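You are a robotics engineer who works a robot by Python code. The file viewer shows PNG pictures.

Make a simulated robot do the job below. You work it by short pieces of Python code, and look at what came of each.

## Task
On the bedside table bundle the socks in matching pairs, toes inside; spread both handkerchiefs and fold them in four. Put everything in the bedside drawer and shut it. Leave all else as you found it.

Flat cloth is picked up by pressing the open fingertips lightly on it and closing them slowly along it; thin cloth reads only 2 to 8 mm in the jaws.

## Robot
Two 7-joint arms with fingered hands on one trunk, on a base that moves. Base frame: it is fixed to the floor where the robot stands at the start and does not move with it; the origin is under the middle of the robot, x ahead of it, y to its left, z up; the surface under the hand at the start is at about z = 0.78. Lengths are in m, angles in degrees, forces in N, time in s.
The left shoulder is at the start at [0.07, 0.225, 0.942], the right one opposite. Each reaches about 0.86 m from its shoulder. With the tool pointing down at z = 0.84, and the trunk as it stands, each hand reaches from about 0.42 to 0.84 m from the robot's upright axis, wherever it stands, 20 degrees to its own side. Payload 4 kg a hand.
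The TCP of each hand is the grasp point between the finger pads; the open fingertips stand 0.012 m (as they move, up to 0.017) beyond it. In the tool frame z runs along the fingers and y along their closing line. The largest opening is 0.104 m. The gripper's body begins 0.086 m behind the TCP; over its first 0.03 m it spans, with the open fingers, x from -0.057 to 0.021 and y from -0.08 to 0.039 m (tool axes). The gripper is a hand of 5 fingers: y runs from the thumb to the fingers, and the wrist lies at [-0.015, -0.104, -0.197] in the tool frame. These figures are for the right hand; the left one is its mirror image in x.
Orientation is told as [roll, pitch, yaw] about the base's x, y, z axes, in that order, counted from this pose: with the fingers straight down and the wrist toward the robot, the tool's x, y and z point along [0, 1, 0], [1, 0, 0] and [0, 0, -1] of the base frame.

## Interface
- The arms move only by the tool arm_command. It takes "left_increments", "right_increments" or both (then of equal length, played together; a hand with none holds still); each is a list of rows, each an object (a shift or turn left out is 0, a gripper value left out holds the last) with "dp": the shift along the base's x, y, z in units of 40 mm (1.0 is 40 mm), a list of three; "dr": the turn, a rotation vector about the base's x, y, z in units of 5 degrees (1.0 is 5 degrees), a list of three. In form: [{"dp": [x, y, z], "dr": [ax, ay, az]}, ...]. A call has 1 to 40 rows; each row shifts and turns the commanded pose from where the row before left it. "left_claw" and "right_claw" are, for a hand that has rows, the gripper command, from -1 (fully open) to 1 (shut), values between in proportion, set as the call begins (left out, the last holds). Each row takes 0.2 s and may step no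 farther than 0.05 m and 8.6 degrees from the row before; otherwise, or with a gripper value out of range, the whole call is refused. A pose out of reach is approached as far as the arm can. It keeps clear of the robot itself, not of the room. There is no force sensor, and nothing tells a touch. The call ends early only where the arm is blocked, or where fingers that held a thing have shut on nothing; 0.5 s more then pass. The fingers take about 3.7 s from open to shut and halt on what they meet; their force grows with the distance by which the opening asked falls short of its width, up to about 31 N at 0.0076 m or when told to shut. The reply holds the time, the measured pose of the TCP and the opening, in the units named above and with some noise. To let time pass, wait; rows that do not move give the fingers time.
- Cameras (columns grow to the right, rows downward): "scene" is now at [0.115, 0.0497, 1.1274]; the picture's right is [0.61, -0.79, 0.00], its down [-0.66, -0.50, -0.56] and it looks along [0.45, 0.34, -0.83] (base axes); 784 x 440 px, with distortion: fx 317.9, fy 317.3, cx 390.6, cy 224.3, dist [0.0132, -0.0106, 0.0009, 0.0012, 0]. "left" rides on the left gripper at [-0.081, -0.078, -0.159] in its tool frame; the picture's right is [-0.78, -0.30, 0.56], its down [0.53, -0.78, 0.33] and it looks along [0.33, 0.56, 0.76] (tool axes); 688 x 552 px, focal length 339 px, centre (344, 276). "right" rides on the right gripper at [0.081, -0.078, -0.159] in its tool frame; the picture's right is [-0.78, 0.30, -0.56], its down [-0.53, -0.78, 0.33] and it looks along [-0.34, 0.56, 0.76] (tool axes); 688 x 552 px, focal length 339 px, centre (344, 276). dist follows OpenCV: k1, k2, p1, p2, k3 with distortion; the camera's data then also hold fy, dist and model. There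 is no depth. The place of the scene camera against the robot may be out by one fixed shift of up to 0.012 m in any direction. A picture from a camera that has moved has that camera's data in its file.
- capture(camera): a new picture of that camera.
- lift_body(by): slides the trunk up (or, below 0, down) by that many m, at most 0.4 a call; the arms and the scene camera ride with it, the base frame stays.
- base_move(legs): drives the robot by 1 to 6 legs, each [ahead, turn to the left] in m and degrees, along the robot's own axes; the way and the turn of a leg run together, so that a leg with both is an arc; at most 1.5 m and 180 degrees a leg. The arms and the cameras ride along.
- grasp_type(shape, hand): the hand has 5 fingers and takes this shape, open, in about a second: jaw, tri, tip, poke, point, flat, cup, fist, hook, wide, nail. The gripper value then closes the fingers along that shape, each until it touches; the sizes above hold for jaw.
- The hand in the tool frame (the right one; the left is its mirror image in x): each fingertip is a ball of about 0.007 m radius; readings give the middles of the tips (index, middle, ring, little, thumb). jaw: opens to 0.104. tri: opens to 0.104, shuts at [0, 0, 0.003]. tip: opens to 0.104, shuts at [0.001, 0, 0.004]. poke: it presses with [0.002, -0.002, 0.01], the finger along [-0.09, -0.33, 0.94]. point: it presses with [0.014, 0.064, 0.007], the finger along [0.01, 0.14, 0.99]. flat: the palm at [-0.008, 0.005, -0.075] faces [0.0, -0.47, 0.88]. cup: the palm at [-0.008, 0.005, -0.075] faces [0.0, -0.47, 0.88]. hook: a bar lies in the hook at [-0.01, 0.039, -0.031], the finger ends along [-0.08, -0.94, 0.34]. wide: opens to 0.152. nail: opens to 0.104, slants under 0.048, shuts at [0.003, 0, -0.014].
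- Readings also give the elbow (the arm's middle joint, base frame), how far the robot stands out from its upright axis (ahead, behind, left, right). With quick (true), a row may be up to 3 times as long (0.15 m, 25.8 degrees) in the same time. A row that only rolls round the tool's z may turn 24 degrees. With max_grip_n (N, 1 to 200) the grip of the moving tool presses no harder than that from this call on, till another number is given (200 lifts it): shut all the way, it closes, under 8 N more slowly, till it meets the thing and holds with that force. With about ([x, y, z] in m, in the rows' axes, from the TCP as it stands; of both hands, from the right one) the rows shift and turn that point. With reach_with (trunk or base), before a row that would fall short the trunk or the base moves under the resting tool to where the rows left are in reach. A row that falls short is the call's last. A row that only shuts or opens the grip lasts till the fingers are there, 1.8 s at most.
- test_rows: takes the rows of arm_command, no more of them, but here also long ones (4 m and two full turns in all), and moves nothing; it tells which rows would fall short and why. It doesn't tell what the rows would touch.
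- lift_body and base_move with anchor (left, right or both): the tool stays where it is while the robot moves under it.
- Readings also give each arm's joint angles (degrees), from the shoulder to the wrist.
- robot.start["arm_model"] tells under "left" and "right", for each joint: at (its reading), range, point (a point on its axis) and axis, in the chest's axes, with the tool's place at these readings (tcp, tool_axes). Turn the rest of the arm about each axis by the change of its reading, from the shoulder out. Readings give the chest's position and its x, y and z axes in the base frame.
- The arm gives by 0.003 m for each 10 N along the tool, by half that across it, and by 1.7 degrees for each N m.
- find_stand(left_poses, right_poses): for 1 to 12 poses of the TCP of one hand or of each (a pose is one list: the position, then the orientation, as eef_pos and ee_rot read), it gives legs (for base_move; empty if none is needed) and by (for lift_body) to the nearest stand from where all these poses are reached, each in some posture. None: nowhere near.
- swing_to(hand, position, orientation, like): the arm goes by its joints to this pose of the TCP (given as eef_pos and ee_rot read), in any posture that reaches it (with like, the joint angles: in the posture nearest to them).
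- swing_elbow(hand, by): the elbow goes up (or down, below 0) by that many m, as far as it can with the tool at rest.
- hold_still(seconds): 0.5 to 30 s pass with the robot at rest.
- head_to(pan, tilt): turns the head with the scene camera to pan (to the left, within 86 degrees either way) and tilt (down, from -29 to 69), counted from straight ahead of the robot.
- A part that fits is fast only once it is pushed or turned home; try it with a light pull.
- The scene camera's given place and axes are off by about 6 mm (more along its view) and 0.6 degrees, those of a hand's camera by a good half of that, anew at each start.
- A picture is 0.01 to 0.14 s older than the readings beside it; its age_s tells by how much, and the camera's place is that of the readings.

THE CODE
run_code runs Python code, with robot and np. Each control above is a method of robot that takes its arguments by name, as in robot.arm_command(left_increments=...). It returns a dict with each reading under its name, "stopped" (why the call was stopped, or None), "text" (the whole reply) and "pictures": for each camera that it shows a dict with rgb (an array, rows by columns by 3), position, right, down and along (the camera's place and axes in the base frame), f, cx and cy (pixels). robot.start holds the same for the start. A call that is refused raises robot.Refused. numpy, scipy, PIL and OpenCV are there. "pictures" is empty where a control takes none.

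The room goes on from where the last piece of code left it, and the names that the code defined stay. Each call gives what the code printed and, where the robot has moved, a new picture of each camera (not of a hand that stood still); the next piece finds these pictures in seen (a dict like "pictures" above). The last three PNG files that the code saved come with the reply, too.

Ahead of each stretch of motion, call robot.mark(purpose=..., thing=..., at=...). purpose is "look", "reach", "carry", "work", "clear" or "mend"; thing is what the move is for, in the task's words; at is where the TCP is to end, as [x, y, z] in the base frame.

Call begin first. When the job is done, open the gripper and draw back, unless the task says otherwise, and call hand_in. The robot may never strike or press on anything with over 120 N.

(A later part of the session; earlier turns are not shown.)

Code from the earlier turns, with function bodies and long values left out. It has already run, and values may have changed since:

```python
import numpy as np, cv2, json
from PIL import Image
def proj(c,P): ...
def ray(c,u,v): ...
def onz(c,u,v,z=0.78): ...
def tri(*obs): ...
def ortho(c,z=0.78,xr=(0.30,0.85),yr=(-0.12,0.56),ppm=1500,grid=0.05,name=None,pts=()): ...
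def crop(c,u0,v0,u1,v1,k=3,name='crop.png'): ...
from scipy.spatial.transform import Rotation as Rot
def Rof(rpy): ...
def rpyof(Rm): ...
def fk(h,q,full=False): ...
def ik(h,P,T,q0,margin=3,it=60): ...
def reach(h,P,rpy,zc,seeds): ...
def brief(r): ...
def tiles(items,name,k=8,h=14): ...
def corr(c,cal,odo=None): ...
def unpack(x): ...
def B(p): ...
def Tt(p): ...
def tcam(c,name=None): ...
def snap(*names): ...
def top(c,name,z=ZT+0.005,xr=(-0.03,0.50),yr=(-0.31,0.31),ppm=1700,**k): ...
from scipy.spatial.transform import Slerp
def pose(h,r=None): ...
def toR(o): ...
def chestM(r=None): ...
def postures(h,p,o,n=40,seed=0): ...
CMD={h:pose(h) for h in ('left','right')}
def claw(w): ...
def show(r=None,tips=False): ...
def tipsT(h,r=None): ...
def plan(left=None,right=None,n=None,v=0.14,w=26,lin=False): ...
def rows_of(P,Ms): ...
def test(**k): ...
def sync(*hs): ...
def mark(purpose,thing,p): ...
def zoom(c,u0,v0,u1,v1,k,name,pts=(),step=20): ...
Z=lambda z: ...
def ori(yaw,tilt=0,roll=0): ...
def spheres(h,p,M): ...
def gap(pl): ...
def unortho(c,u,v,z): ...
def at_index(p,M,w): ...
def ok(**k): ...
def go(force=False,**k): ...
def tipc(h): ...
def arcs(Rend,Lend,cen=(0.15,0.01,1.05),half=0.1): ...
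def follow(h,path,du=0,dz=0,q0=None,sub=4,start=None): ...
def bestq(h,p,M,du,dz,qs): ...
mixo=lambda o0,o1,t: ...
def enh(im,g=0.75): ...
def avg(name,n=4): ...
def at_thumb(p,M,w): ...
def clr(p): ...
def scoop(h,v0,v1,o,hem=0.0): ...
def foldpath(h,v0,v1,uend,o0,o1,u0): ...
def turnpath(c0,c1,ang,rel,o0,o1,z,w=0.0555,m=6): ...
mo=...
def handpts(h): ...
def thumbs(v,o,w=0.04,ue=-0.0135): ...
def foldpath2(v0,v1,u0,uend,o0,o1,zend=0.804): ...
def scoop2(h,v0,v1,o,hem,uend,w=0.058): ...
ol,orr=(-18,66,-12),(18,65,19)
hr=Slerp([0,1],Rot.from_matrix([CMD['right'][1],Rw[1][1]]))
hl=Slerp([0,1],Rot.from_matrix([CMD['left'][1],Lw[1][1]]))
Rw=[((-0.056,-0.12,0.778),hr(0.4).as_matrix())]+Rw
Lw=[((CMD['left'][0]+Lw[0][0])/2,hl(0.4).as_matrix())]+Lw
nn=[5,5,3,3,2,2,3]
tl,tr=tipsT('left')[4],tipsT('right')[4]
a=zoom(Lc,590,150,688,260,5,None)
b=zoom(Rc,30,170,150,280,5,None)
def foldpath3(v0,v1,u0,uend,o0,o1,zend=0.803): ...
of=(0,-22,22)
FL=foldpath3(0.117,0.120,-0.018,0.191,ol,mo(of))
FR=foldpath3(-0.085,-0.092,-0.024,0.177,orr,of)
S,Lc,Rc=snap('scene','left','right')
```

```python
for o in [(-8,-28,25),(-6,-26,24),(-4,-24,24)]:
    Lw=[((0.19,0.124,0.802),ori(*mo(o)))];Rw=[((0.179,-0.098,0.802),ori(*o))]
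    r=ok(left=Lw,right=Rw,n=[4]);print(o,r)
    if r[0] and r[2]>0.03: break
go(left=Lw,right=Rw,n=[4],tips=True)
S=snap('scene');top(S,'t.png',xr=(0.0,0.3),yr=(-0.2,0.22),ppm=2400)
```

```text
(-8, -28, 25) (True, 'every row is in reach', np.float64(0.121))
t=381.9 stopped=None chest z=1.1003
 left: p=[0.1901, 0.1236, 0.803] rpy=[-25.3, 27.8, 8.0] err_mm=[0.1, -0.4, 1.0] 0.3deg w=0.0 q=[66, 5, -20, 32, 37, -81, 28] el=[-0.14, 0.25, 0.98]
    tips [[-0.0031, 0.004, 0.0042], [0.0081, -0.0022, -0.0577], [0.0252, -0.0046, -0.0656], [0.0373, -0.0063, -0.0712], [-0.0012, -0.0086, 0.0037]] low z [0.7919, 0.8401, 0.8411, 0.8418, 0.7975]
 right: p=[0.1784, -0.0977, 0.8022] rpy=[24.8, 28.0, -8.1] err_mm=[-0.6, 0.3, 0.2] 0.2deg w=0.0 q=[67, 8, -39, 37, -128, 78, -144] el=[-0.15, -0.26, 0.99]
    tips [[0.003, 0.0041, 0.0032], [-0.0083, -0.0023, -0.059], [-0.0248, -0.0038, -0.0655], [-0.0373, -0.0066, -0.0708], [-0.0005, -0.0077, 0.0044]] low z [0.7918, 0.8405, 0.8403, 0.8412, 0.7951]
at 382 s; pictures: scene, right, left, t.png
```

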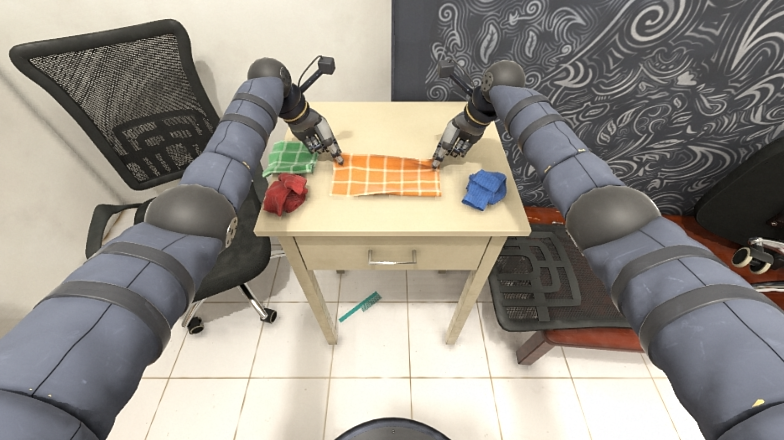

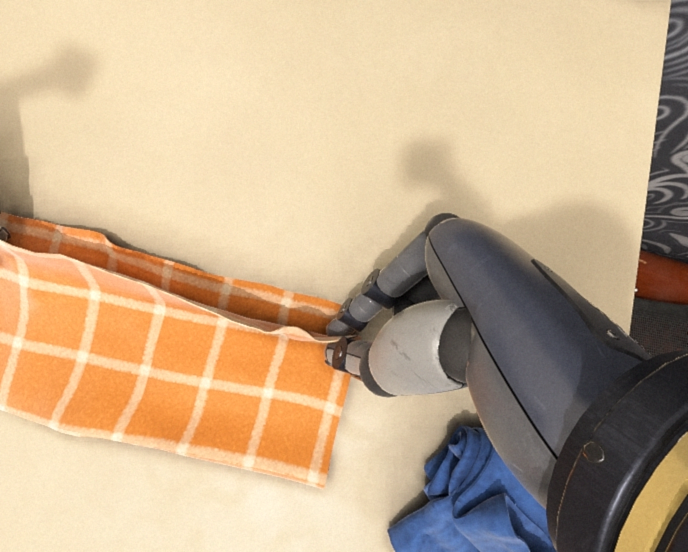

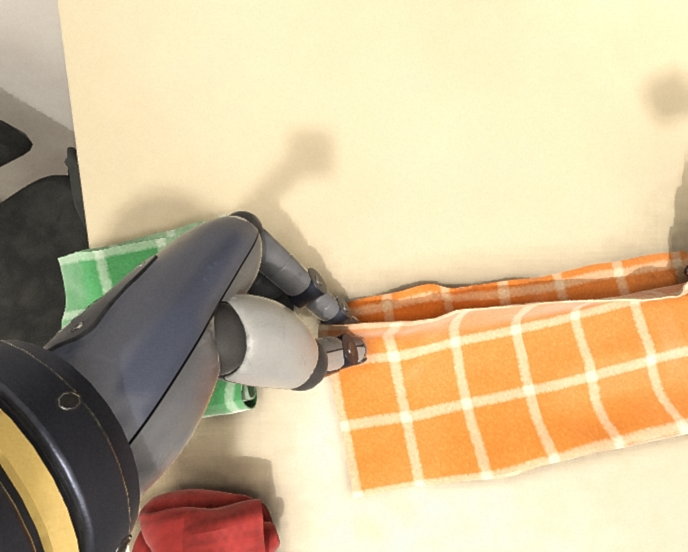

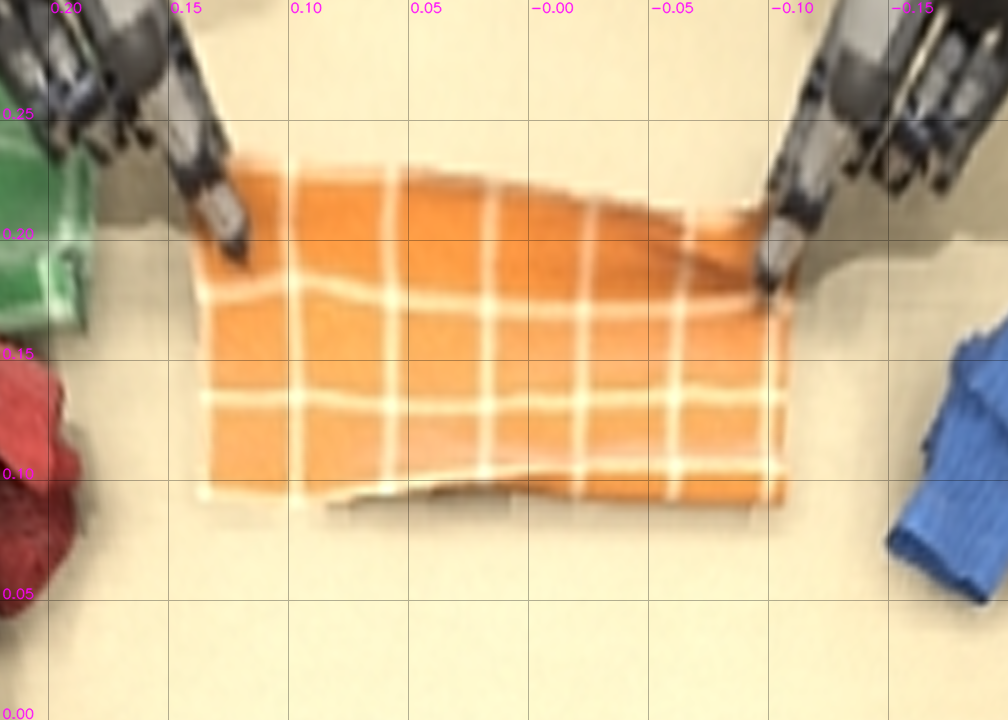

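```python
Lw=[((0.204,0.124,0.806),ori(4,-14,-23)),((0.224,0.123,0.807),ori(0,-3,-22)),((0.236,0.124,0.812),ori(0,2,-22)),((0.2,0.135,0.845),ori(-5,-6,-20))]
Rw=[((0.193,-0.098,0.806),ori(-4,-14,23)),((0.213,-0.098,0.807),ori(0,-3,22)),((0.226,-0.099,0.812),ori(0,2,22)),((0.19,-0.11,0.845),ori(5,-6,20))]
print(ok(left=Lw,right=Rw,n=[5,5,2,4]))
mark('clear','orange handkerchief',Rw[-1][0])
go(left=Lw,right=Rw,n=[5,5,2,4],lw=0.055,rw=0.055,grip=200,tips=True)
S,Lc,Rc=snap('scene','left','right');top(S,'t.png',xr=(0.0,0.3),yr=(-0.2,0.22),ppm=2400)
```

```text
(True, 'every row is in reach', np.float64(0.13))
t=386.0 stopped=None chest z=1.1003
 left: p=[0.2003, 0.135, 0.8451] rpy=[-19.8, 6.0, -4.6] err_mm=[0.3, 0.0, 0.1] 0.4deg w=0.0549 q=[58, 11, -21, 58, 37, -77, 16] el=[-0.17, 0.28, 0.94]
    tips [[0.0002, 0.0344, 0.0038], [0.0088, -0.0039, -0.0467], [0.0252, -0.0071, -0.0555], [0.0365, -0.008, -0.0618], [0.0001, -0.0353, 0.003]] low z [0.8309, 0.8792, 0.8823, 0.8845, 0.8389]
 right: p=[0.1898, -0.1099, 0.8456] rpy=[20.0, 6.0, 5.2] err_mm=[-0.2, 0.1, 0.6] 0.2deg w=0.0574 q=[63, 18, -45, 60, -127, 69, -152] el=[-0.17, -0.32, 0.97]
    tips [[0.0001, 0.0351, 0.0037], [-0.0097, -0.004, -0.0466], [-0.0249, -0.007, -0.0551], [-0.0363, -0.009, -0.0623], [0.0002, -0.0355, 0.003]] low z [0.8315, 0.8793, 0.8824, 0.8854, 0.8396]
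at 386 s; pictures: scene, right, left, t.png
```

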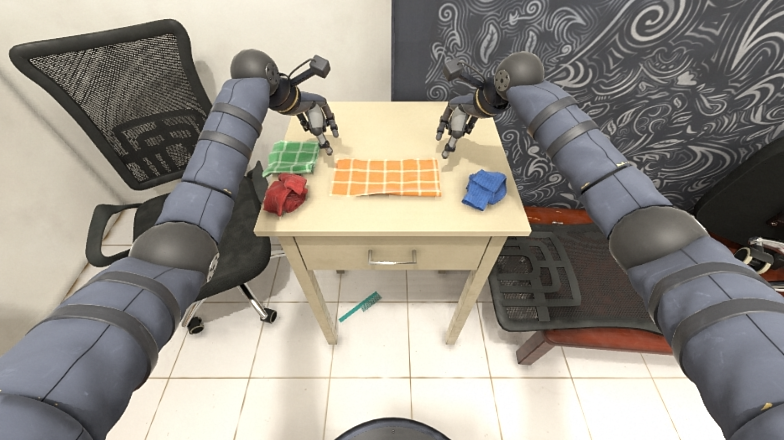

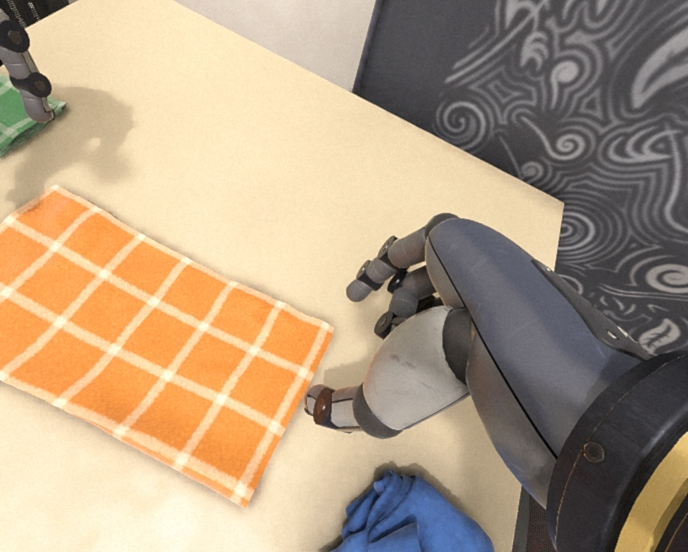

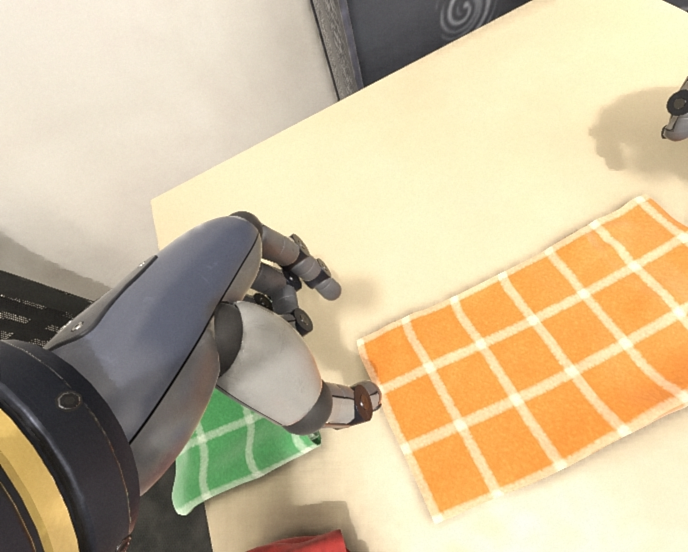

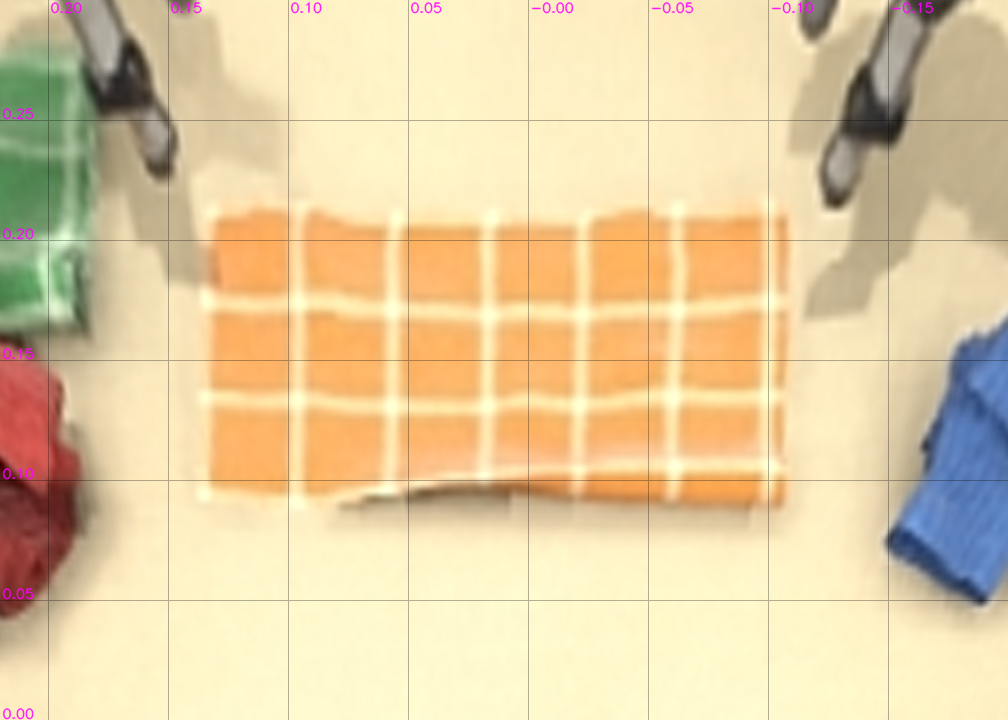

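```python
c0=(0.151,0.0145);c1=(0.089,0.008)
for or1,ol1 in [((25,-9,28),(-15,-12,-25)),((18,-9,28),(-15,-12,-25)),((12,-9,28),(-15,-12,-25))]:
    TR=turnpath(c0,c1,90,(0.03,-0.096),(10,-9,22),or1,0.7868,w=0.056);TL=turnpath(c0,c1,90,(-0.032,0.086),(-10,-12,-16),ol1,0.7877,w=0.055)
    Lw=[(TL[0][0]+Z(0.022),TL[0][1])]+TL; Rw=[(TR[0][0]+Z(0.018),TR[0][1])]+TR
    r=ok(left=Lw,right=Rw,n=[5,4]+[3]*6);print(or1,ol1,r)
    if r[0]: break
print(np.round([p for p,M in TL],3),np.round([p for p,M in TR],3))
print((TL[0][0]+handpts('left')@TL[0][1].T).round(3))
```

```text
(25, -9, 28) (-15, -12, -25) (True, 'every row is in reach', np.float64(0.056))
[[ 0.087  0.107  0.799]
 [ 0.051  0.095  0.799]
 [ 0.02   0.078  0.799]
 [-0.004  0.057  0.799]
 [-0.021  0.034  0.799]
 [-0.03   0.009  0.798]
 [-0.028 -0.014  0.798]] [[ 0.148 -0.089  0.796]
 [ 0.157 -0.081  0.796]
 [ 0.164 -0.067  0.796]
 [ 0.168 -0.048  0.796]
 [ 0.168 -0.026  0.796]
 [ 0.163 -0.002  0.796]
 [ 0.155  0.022  0.796]]
[[0.119 0.101 0.788]
 [0.095 0.127 0.841]
 [0.096 0.146 0.846]
 [0.098 0.158 0.849]
 [0.052 0.113 0.803]
 [0.13  0.12  0.821]
 [0.13  0.14  0.827]
 [0.129 0.159 0.833]
 [0.117 0.179 0.879]]
at 386 s; pictures: scene
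```

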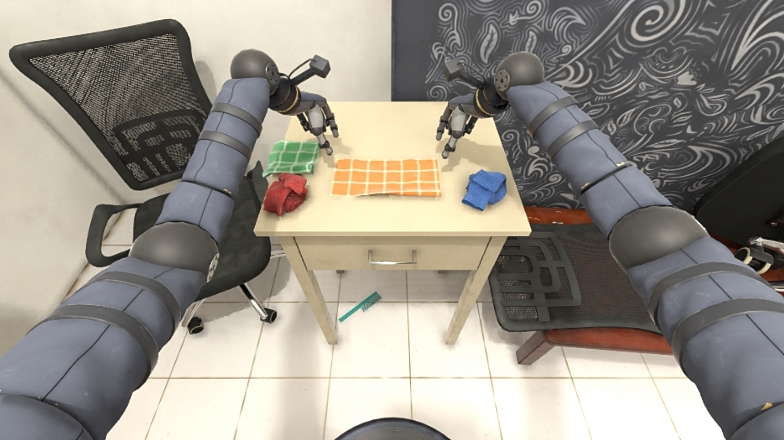

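```python
TR=turnpath(c0,c1,90,(0.03,-0.096),(10,-13,22),(25,-9,28),0.7868,w=0.056)
Rw=[(TR[0][0]+Z(0.018),TR[0][1])]+TR
print(ok(left=Lw,right=Rw,n=[5,4]+[3]*6))
mark('work','orange handkerchief: turn it for the second fold',TL[-1][0])
go(left=Lw[:2],right=Rw[:2],n=[5,4],tips=True)
```

```text
(True, 'every row is in reach', np.float64(0.056))
t=388.2 stopped=None chest z=1.1004
 left: p=[0.0863, 0.1075, 0.7998] rpy=[-16.1, 11.8, -9.8] err_mm=[-0.5, 0.2, 1.2] 0.3deg w=0.0546 q=[42, 15, -24, 85, 36, -89, 24] el=[-0.22, 0.3, 0.88]
    tips [[0.0002, 0.0344, 0.0038], [0.0088, -0.0039, -0.0467], [0.0252, -0.0071, -0.0555], [0.0365, -0.008, -0.0618], [0.0001, -0.0353, 0.003]] low z [0.7821, 0.8351, 0.8396, 0.8426, 0.7972]
 right: p=[0.1485, -0.0886, 0.8009] rpy=[22.1, 12.6, 10.0] err_mm=[0.0, 0.1, 2.6] 0.4deg w=0.0563 q=[59, 18, -46, 62, -122, 71, -153] el=[-0.18, -0.32, 0.95]
    tips [[-0.0006, 0.034, 0.0043], [-0.0097, -0.004, -0.0466], [-0.0249, -0.007, -0.0551], [-0.0363, -0.009, -0.0623], [0.0002, -0.0355, 0.003]] low z [0.7824, 0.8333, 0.8361, 0.8389, 0.799]
at 388 s; pictures: scene, right, left
```

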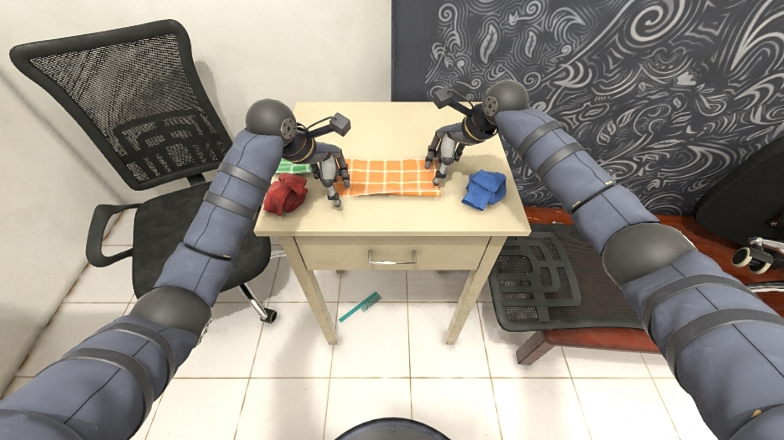

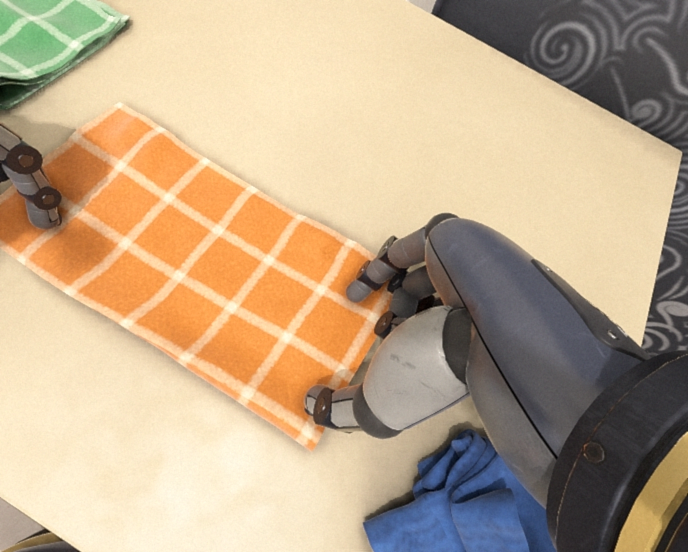

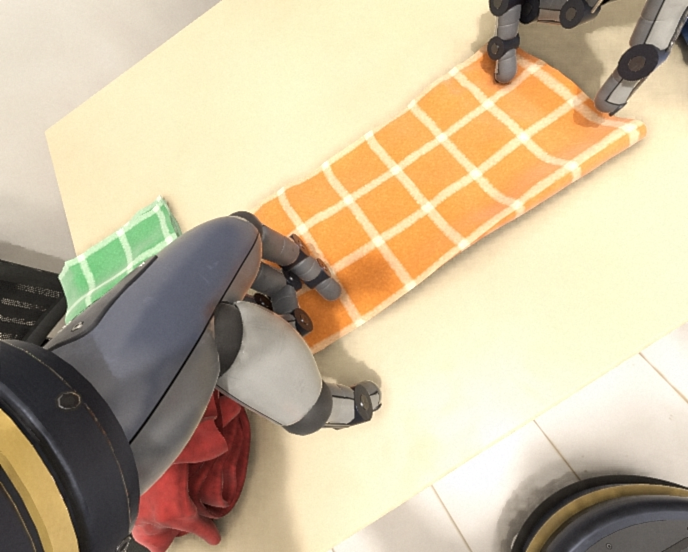

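```python
dl=-0.0008
go(left=[(TL[0][0]+Z(dl),None)]+[(p+Z(dl),M) for p,M in TL[1:]],right=[(None,None)]+TR[1:],n=[1]+[3]*6,tips=True)
S,Lc,Rc=snap('scene','left','right');top(S,'t.png',xr=(-0.06,0.3),yr=(-0.2,0.2),ppm=2400)
```

```text
t=392.4 stopped=None chest z=1.1009
 left: p=[-0.0292, -0.0138, 0.8] rpy=[-25.0, 12.1, -14.8] err_mm=[-0.8, -0.0, 2.4] 0.2deg w=0.0546 q=[33, 13, -36, 105, 38, -89, 44] el=[-0.26, 0.29, 0.84]
    tips [[0.0002, 0.0344, 0.0038], [0.0088, -0.0039, -0.0467], [0.0252, -0.0071, -0.0555], [0.0365, -0.008, -0.0618], [0.0001, -0.0353, 0.003]] low z [0.7823, 0.8316, 0.8333, 0.8344, 0.7977]
 right: p=[0.155, 0.0217, 0.7987] rpy=[27.9, 8.6, 25.0] err_mm=[-0.0, -0.2, 2.9] 0.4deg w=0.0567 q=[64, 4, -48, 42, -113, 64, -172] el=[-0.15, -0.23, 0.97]
    tips [[-0.0002, 0.0357, 0.0037], [-0.0097, -0.004, -0.0466], [-0.0249, -0.007, -0.0551], [-0.0363, -0.009, -0.0623], [0.0002, -0.0355, 0.003]] low z [0.783, 0.8285, 0.8294, 0.8307, 0.7945]
at 392 s; pictures: scene, right, left, t.png
```

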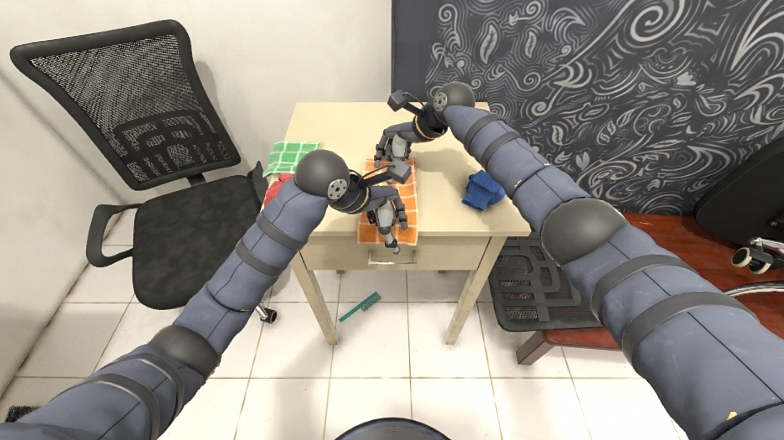

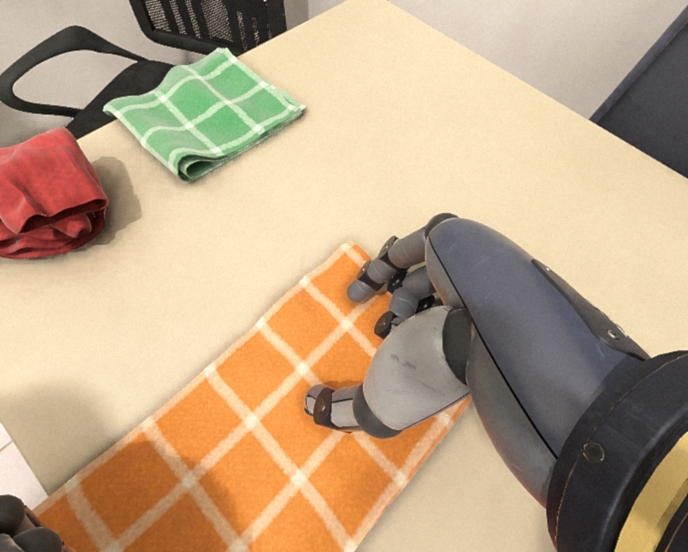

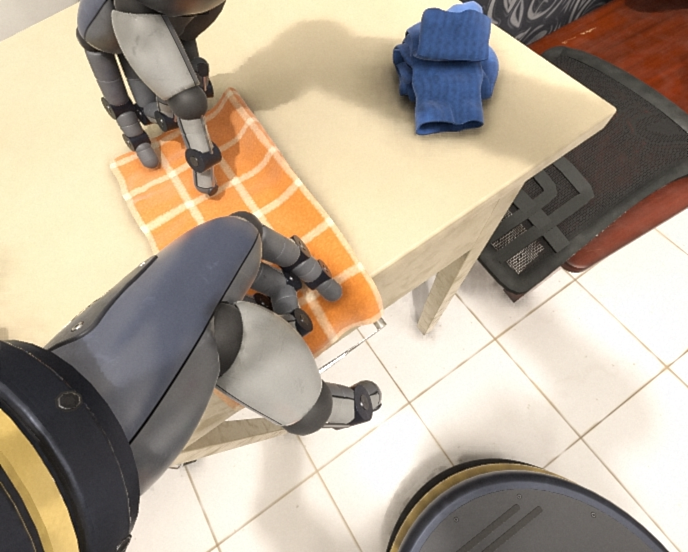

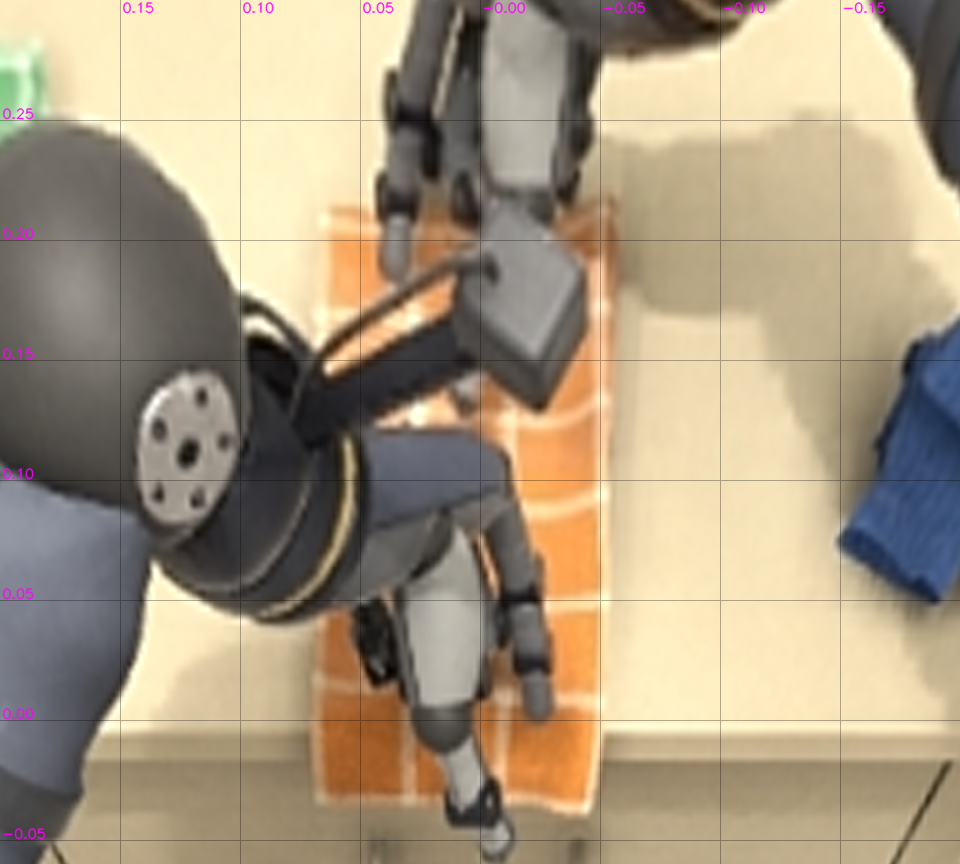

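```python
def thumbs2(v,o,w,P): M=ori(*o); return [(at_thumb((u,v,z),M,w),M) for u,z in P]
oe=(24,58,24)
P=[(-0.052,0.756),(-0.024,0.745),(-0.012,0.748)]
EL=thumbs2(0.054,mo(oe),0.055,P);ER=thumbs2(-0.036,oe,0.056,P)
l0,r0=CMD['left'],CMD['right']
hl=Slerp([0,1],Rot.from_matrix([l0[1],EL[0][1]]));hr=Slerp([0,1],Rot.from_matrix([r0[1],ER[0][1]]))
Rw=[(r0[0]+[0,-0.002,0.02],None),((0.085,-0.036,0.85),hr(0.35).as_matrix()),((-0.028,-0.042,0.83),hr(0.85).as_matrix())]+ER
Lw=[(l0[0]+[-0.002,0.004,0.02],None),((-0.04,0.04,0.825),hl(0.45).as_matrix()),((-0.038,0.05,0.805),hl(0.9).as_matrix())]+EL
nn=[2,6,6,4,2,2]
pl=plan(left=Lw,right=Rw,n=nn)
for h in pl: print(h,np.round([min(clr(p+M@t) for p,M in list(zip(*pl[h]))[2:]) for t in handpts(h)],3))
print(ok(left=Lw,right=Rw,n=nn))
mark('reach','orange handkerchief: corners of the short side',ER[2][0])
go(left=Lw,right=Rw,n=nn,tips=True)
S,Lc,Rc=snap('scene','left','right');top(S,'t.png',xr=(-0.06,0.3),yr=(-0.2,0.2),ppm=2400)
tl,tr=tipsT('left')[4],tipsT('right')[4]
zoom(Lc,300,270,520,420,5,'l.png',pts=[tl,tr]);zoom(Rc,160,275,380,425,5,'r.png',pts=[tl,tr])
```

```text
left [0.023 0.021 0.016 0.015 0.013 0.04  0.037 0.034 0.038]
right [0.024 0.021 0.017 0.015 0.013 0.04  0.037 0.034 0.039]
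(True, 'every row is in reach', np.float64(0.046))
t=397.1 stopped=None chest z=1.1004
 left: p=[0.0035, 0.0484, 0.7808] rpy=[-24.3, -57.9, -23.5] err_mm=[-0.1, 0.0, 1.2] 0.3deg w=0.0553 q=[13, 38, -45, 100, 33, 14, 15] el=[-0.38, 0.41, 0.84]
    tips [[-0.0006, 0.0357, 0.004], [0.0088, -0.0039, -0.0467], [0.0252, -0.0071, -0.0555], [0.0365, -0.008, -0.0618], [0.0001, -0.0353, 0.003]] low z [0.8022, 0.7912, 0.7892, 0.789, 0.7424]
 right: p=[0.0037, -0.0305, 0.7807] rpy=[24.2, -57.9, 23.9] err_mm=[-0.1, -0.2, 0.7] 0.2deg w=0.0574 q=[13, 33, -44, 99, -156, -12, -159] el=[-0.38, -0.39, 0.83]
    tips [[-0.0002, 0.0357, 0.0037], [-0.0097, -0.004, -0.0466], [-0.0249, -0.007, -0.0551], [-0.0363, -0.009, -0.0623], [0.0002, -0.0355, 0.003]] low z [0.8021, 0.7908, 0.7891, 0.7884, 0.7422]
at 397 s; pictures: scene, right, left, t.png, l.png, r.png
```

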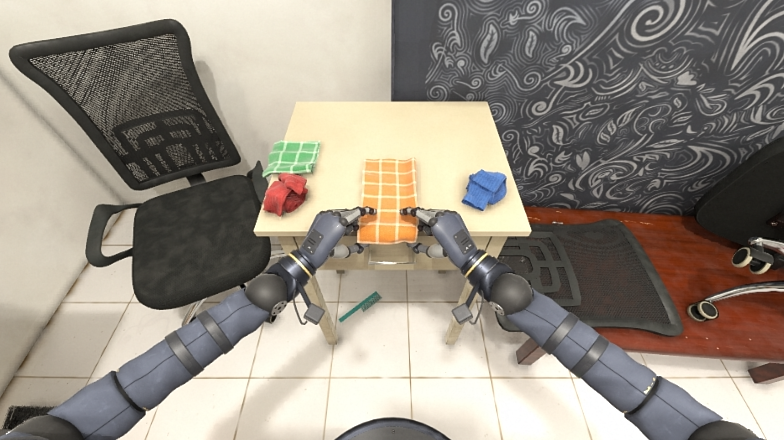

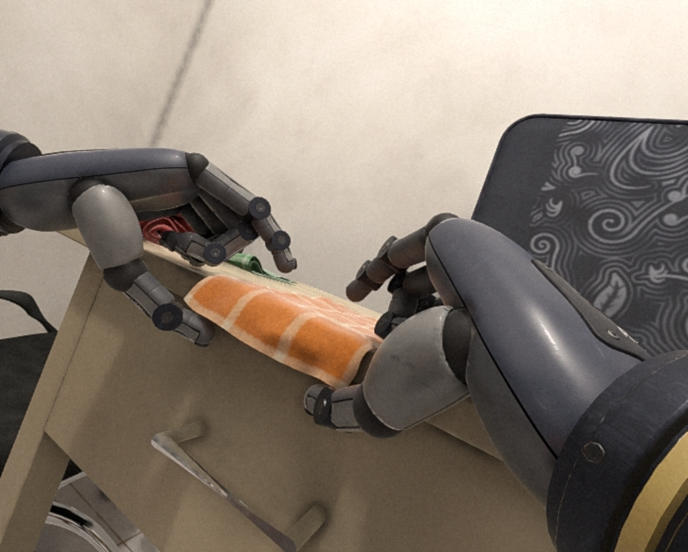

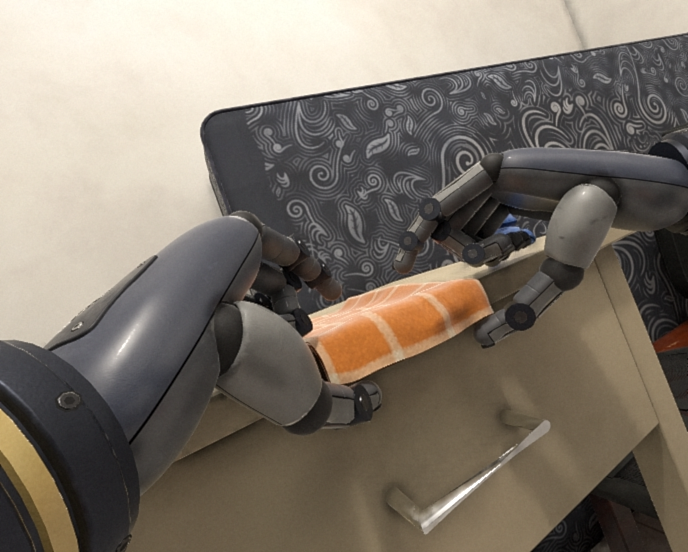

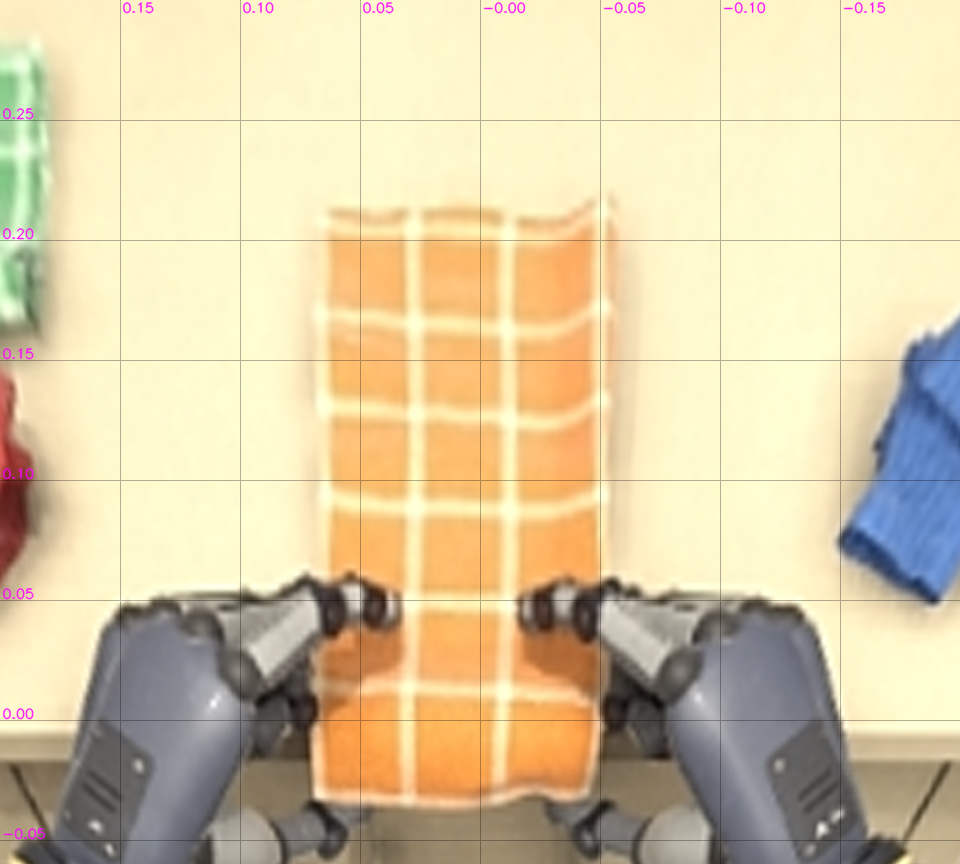

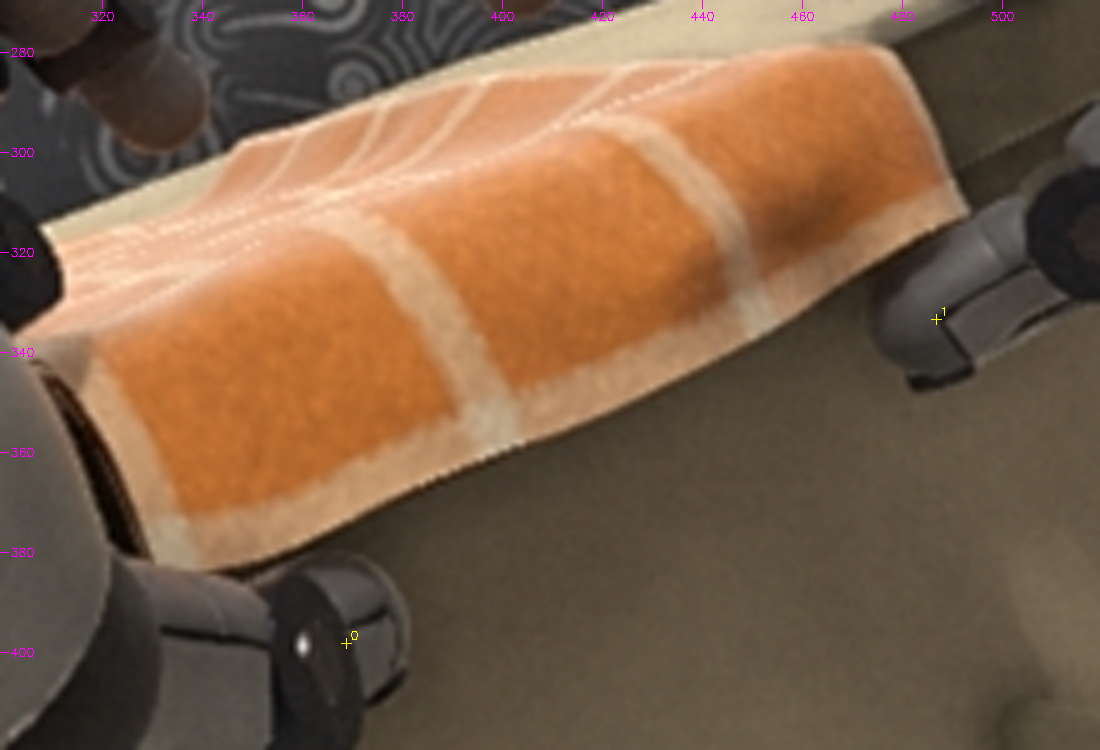

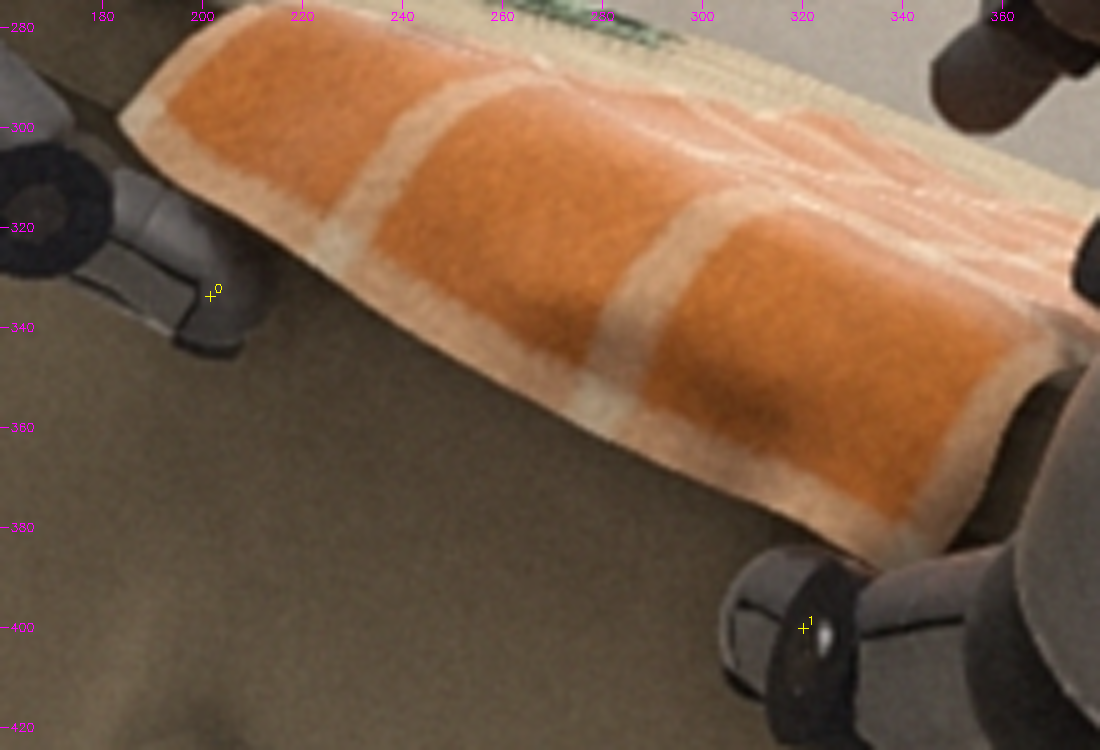

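```python
print(tri((Lc,330,383),(Rc,183,299)),tri((Lc,493,312),(Rc,345,388)))
PL=[(-0.007,0.747),(-0.0145,0.76),(-0.017,0.783)];PR=[(-0.004,0.745),(-0.0145,0.759),(-0.017,0.783)]
EL=thumbs2(0.054,mo(oe),0.055,PL);ER=thumbs2(-0.035,oe,0.056,PR)
go(left=EL,right=ER,n=[2,3,3],quiet=True)
S,Lc,Rc=snap('scene','left','right')
tl,tr=tipsT('left')[4],tipsT('right')[4]
zoom(Lc,300,270,520,420,5,'l.png',pts=[tl,tr]);zoom(Rc,160,275,380,425,5,'r.png',pts=[tl,tr]);zoom(S,345,210,440,255,10,'s.png',pts=[tl,tr])
```

```text
(array([-0.01818594,  0.07232881,  0.76621247]), [0.001, 0.001]) (array([-0.01276321, -0.04642137,  0.76020354]), [0.0006, 0.0006])
at 399 s; pictures: scene, right, left, l.png, r.png, s.png
```

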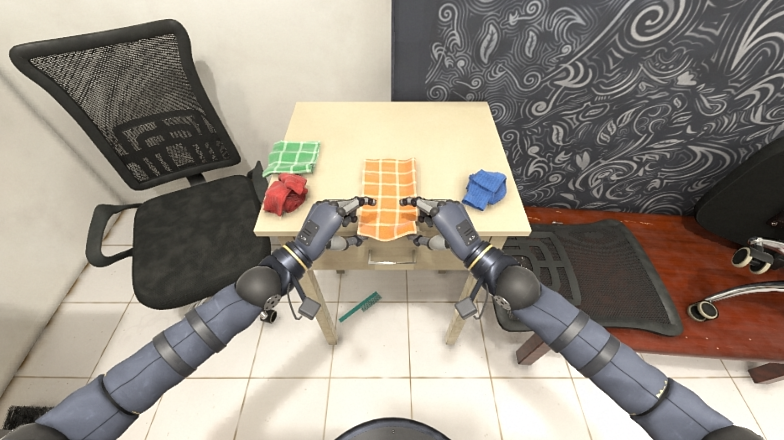

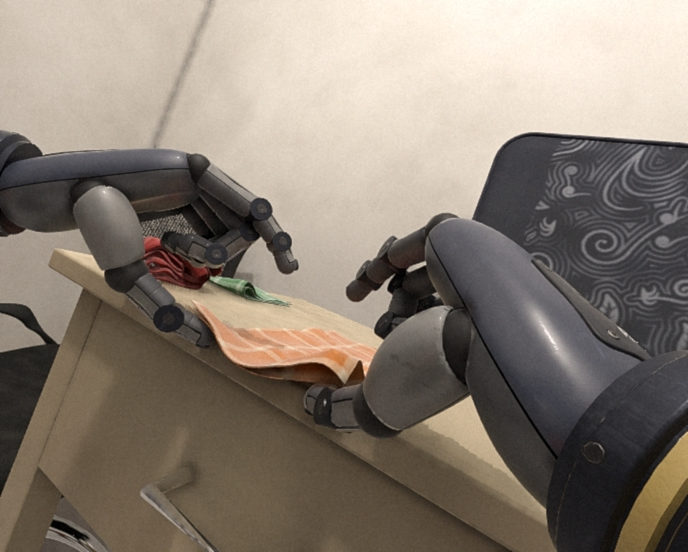

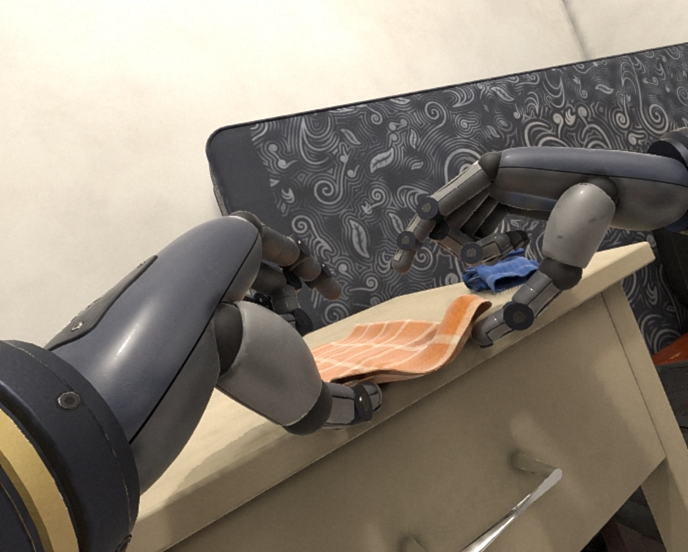

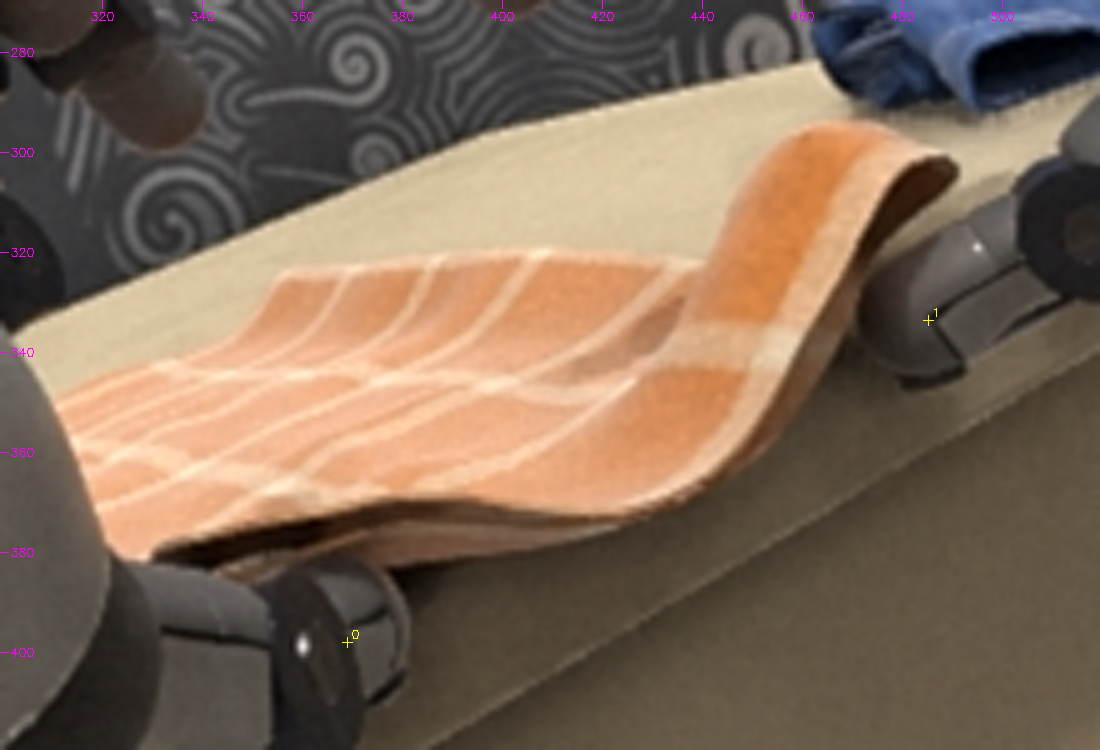

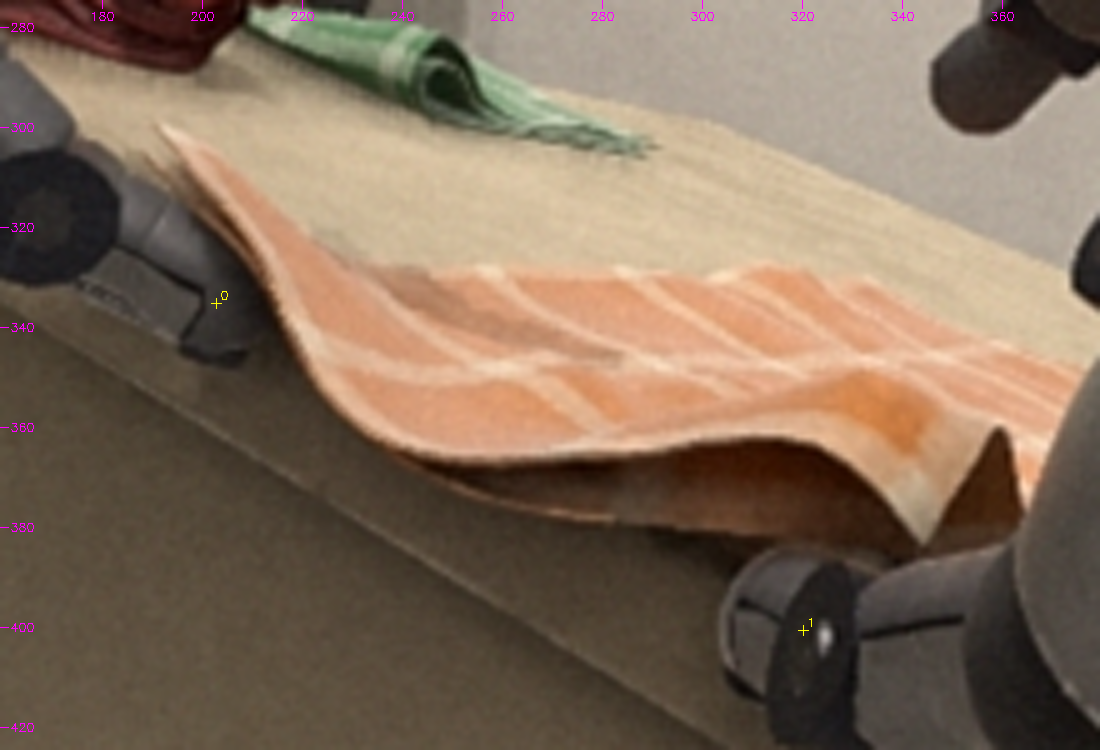

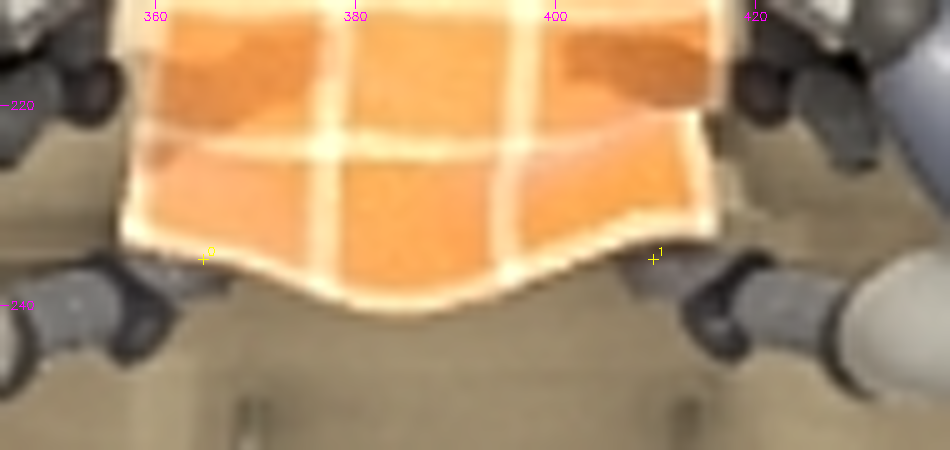

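```python
yl,yr=CMD['left'][1][:,1],CMD['right'][1][:,1]
go(left=[(CMD['left'][0]-0.022*yl+[0.001,0,0],None)],right=[(CMD['right'][0]-0.024*yr+[0.004,0,0.001],None)],n=[10],lin=True,lw=0,rw=0,grip=9,tips=True)
S,Lc,Rc=snap('scene','left','right');top(S,'t.png',xr=(-0.06,0.3),yr=(-0.2,0.2),ppm=2400)
zoom(Lc,300,260,520,390,5,'l.png');zoom(Rc,160,260,380,390,5,'r.png')
```

```text
t=401.4 stopped=None chest z=1.1004
 left: p=[-0.011, 0.053, 0.7966] rpy=[-24.2, -57.9, -23.5] err_mm=[0.1, -0.1, 0.7] 0.3deg w=0.0 q=[10, 39, -42, 105, 34, 12, 14] el=[-0.39, 0.42, 0.84]
    tips [[-0.0018, 0.0038, 0.0047], [0.0088, -0.0039, -0.0467], [0.0252, -0.0071, -0.0555], [0.0365, -0.008, -0.0618], [0.0003, -0.0121, 0.0027]] low z [0.7909, 0.807, 0.805, 0.8048, 0.778]
 right: p=[-0.009, -0.0348, 0.7961] rpy=[24.2, -57.9, 23.9] err_mm=[-0.2, -0.4, 0.5] 0.2deg w=0.0 q=[10, 34, -42, 104, -156, -9, -159] el=[-0.39, -0.4, 0.83]
    tips [[0.0011, 0.0052, 0.0033], [-0.0074, -0.0037, -0.0468], [-0.0249, -0.007, -0.0551], [-0.0363, -0.009, -0.0623], [-0.0001, -0.009, 0.0036]] low z [0.7921, 0.807, 0.8045, 0.8038, 0.7797]
at 402 s; pictures: scene, right, left, t.png, l.png, r.png
```

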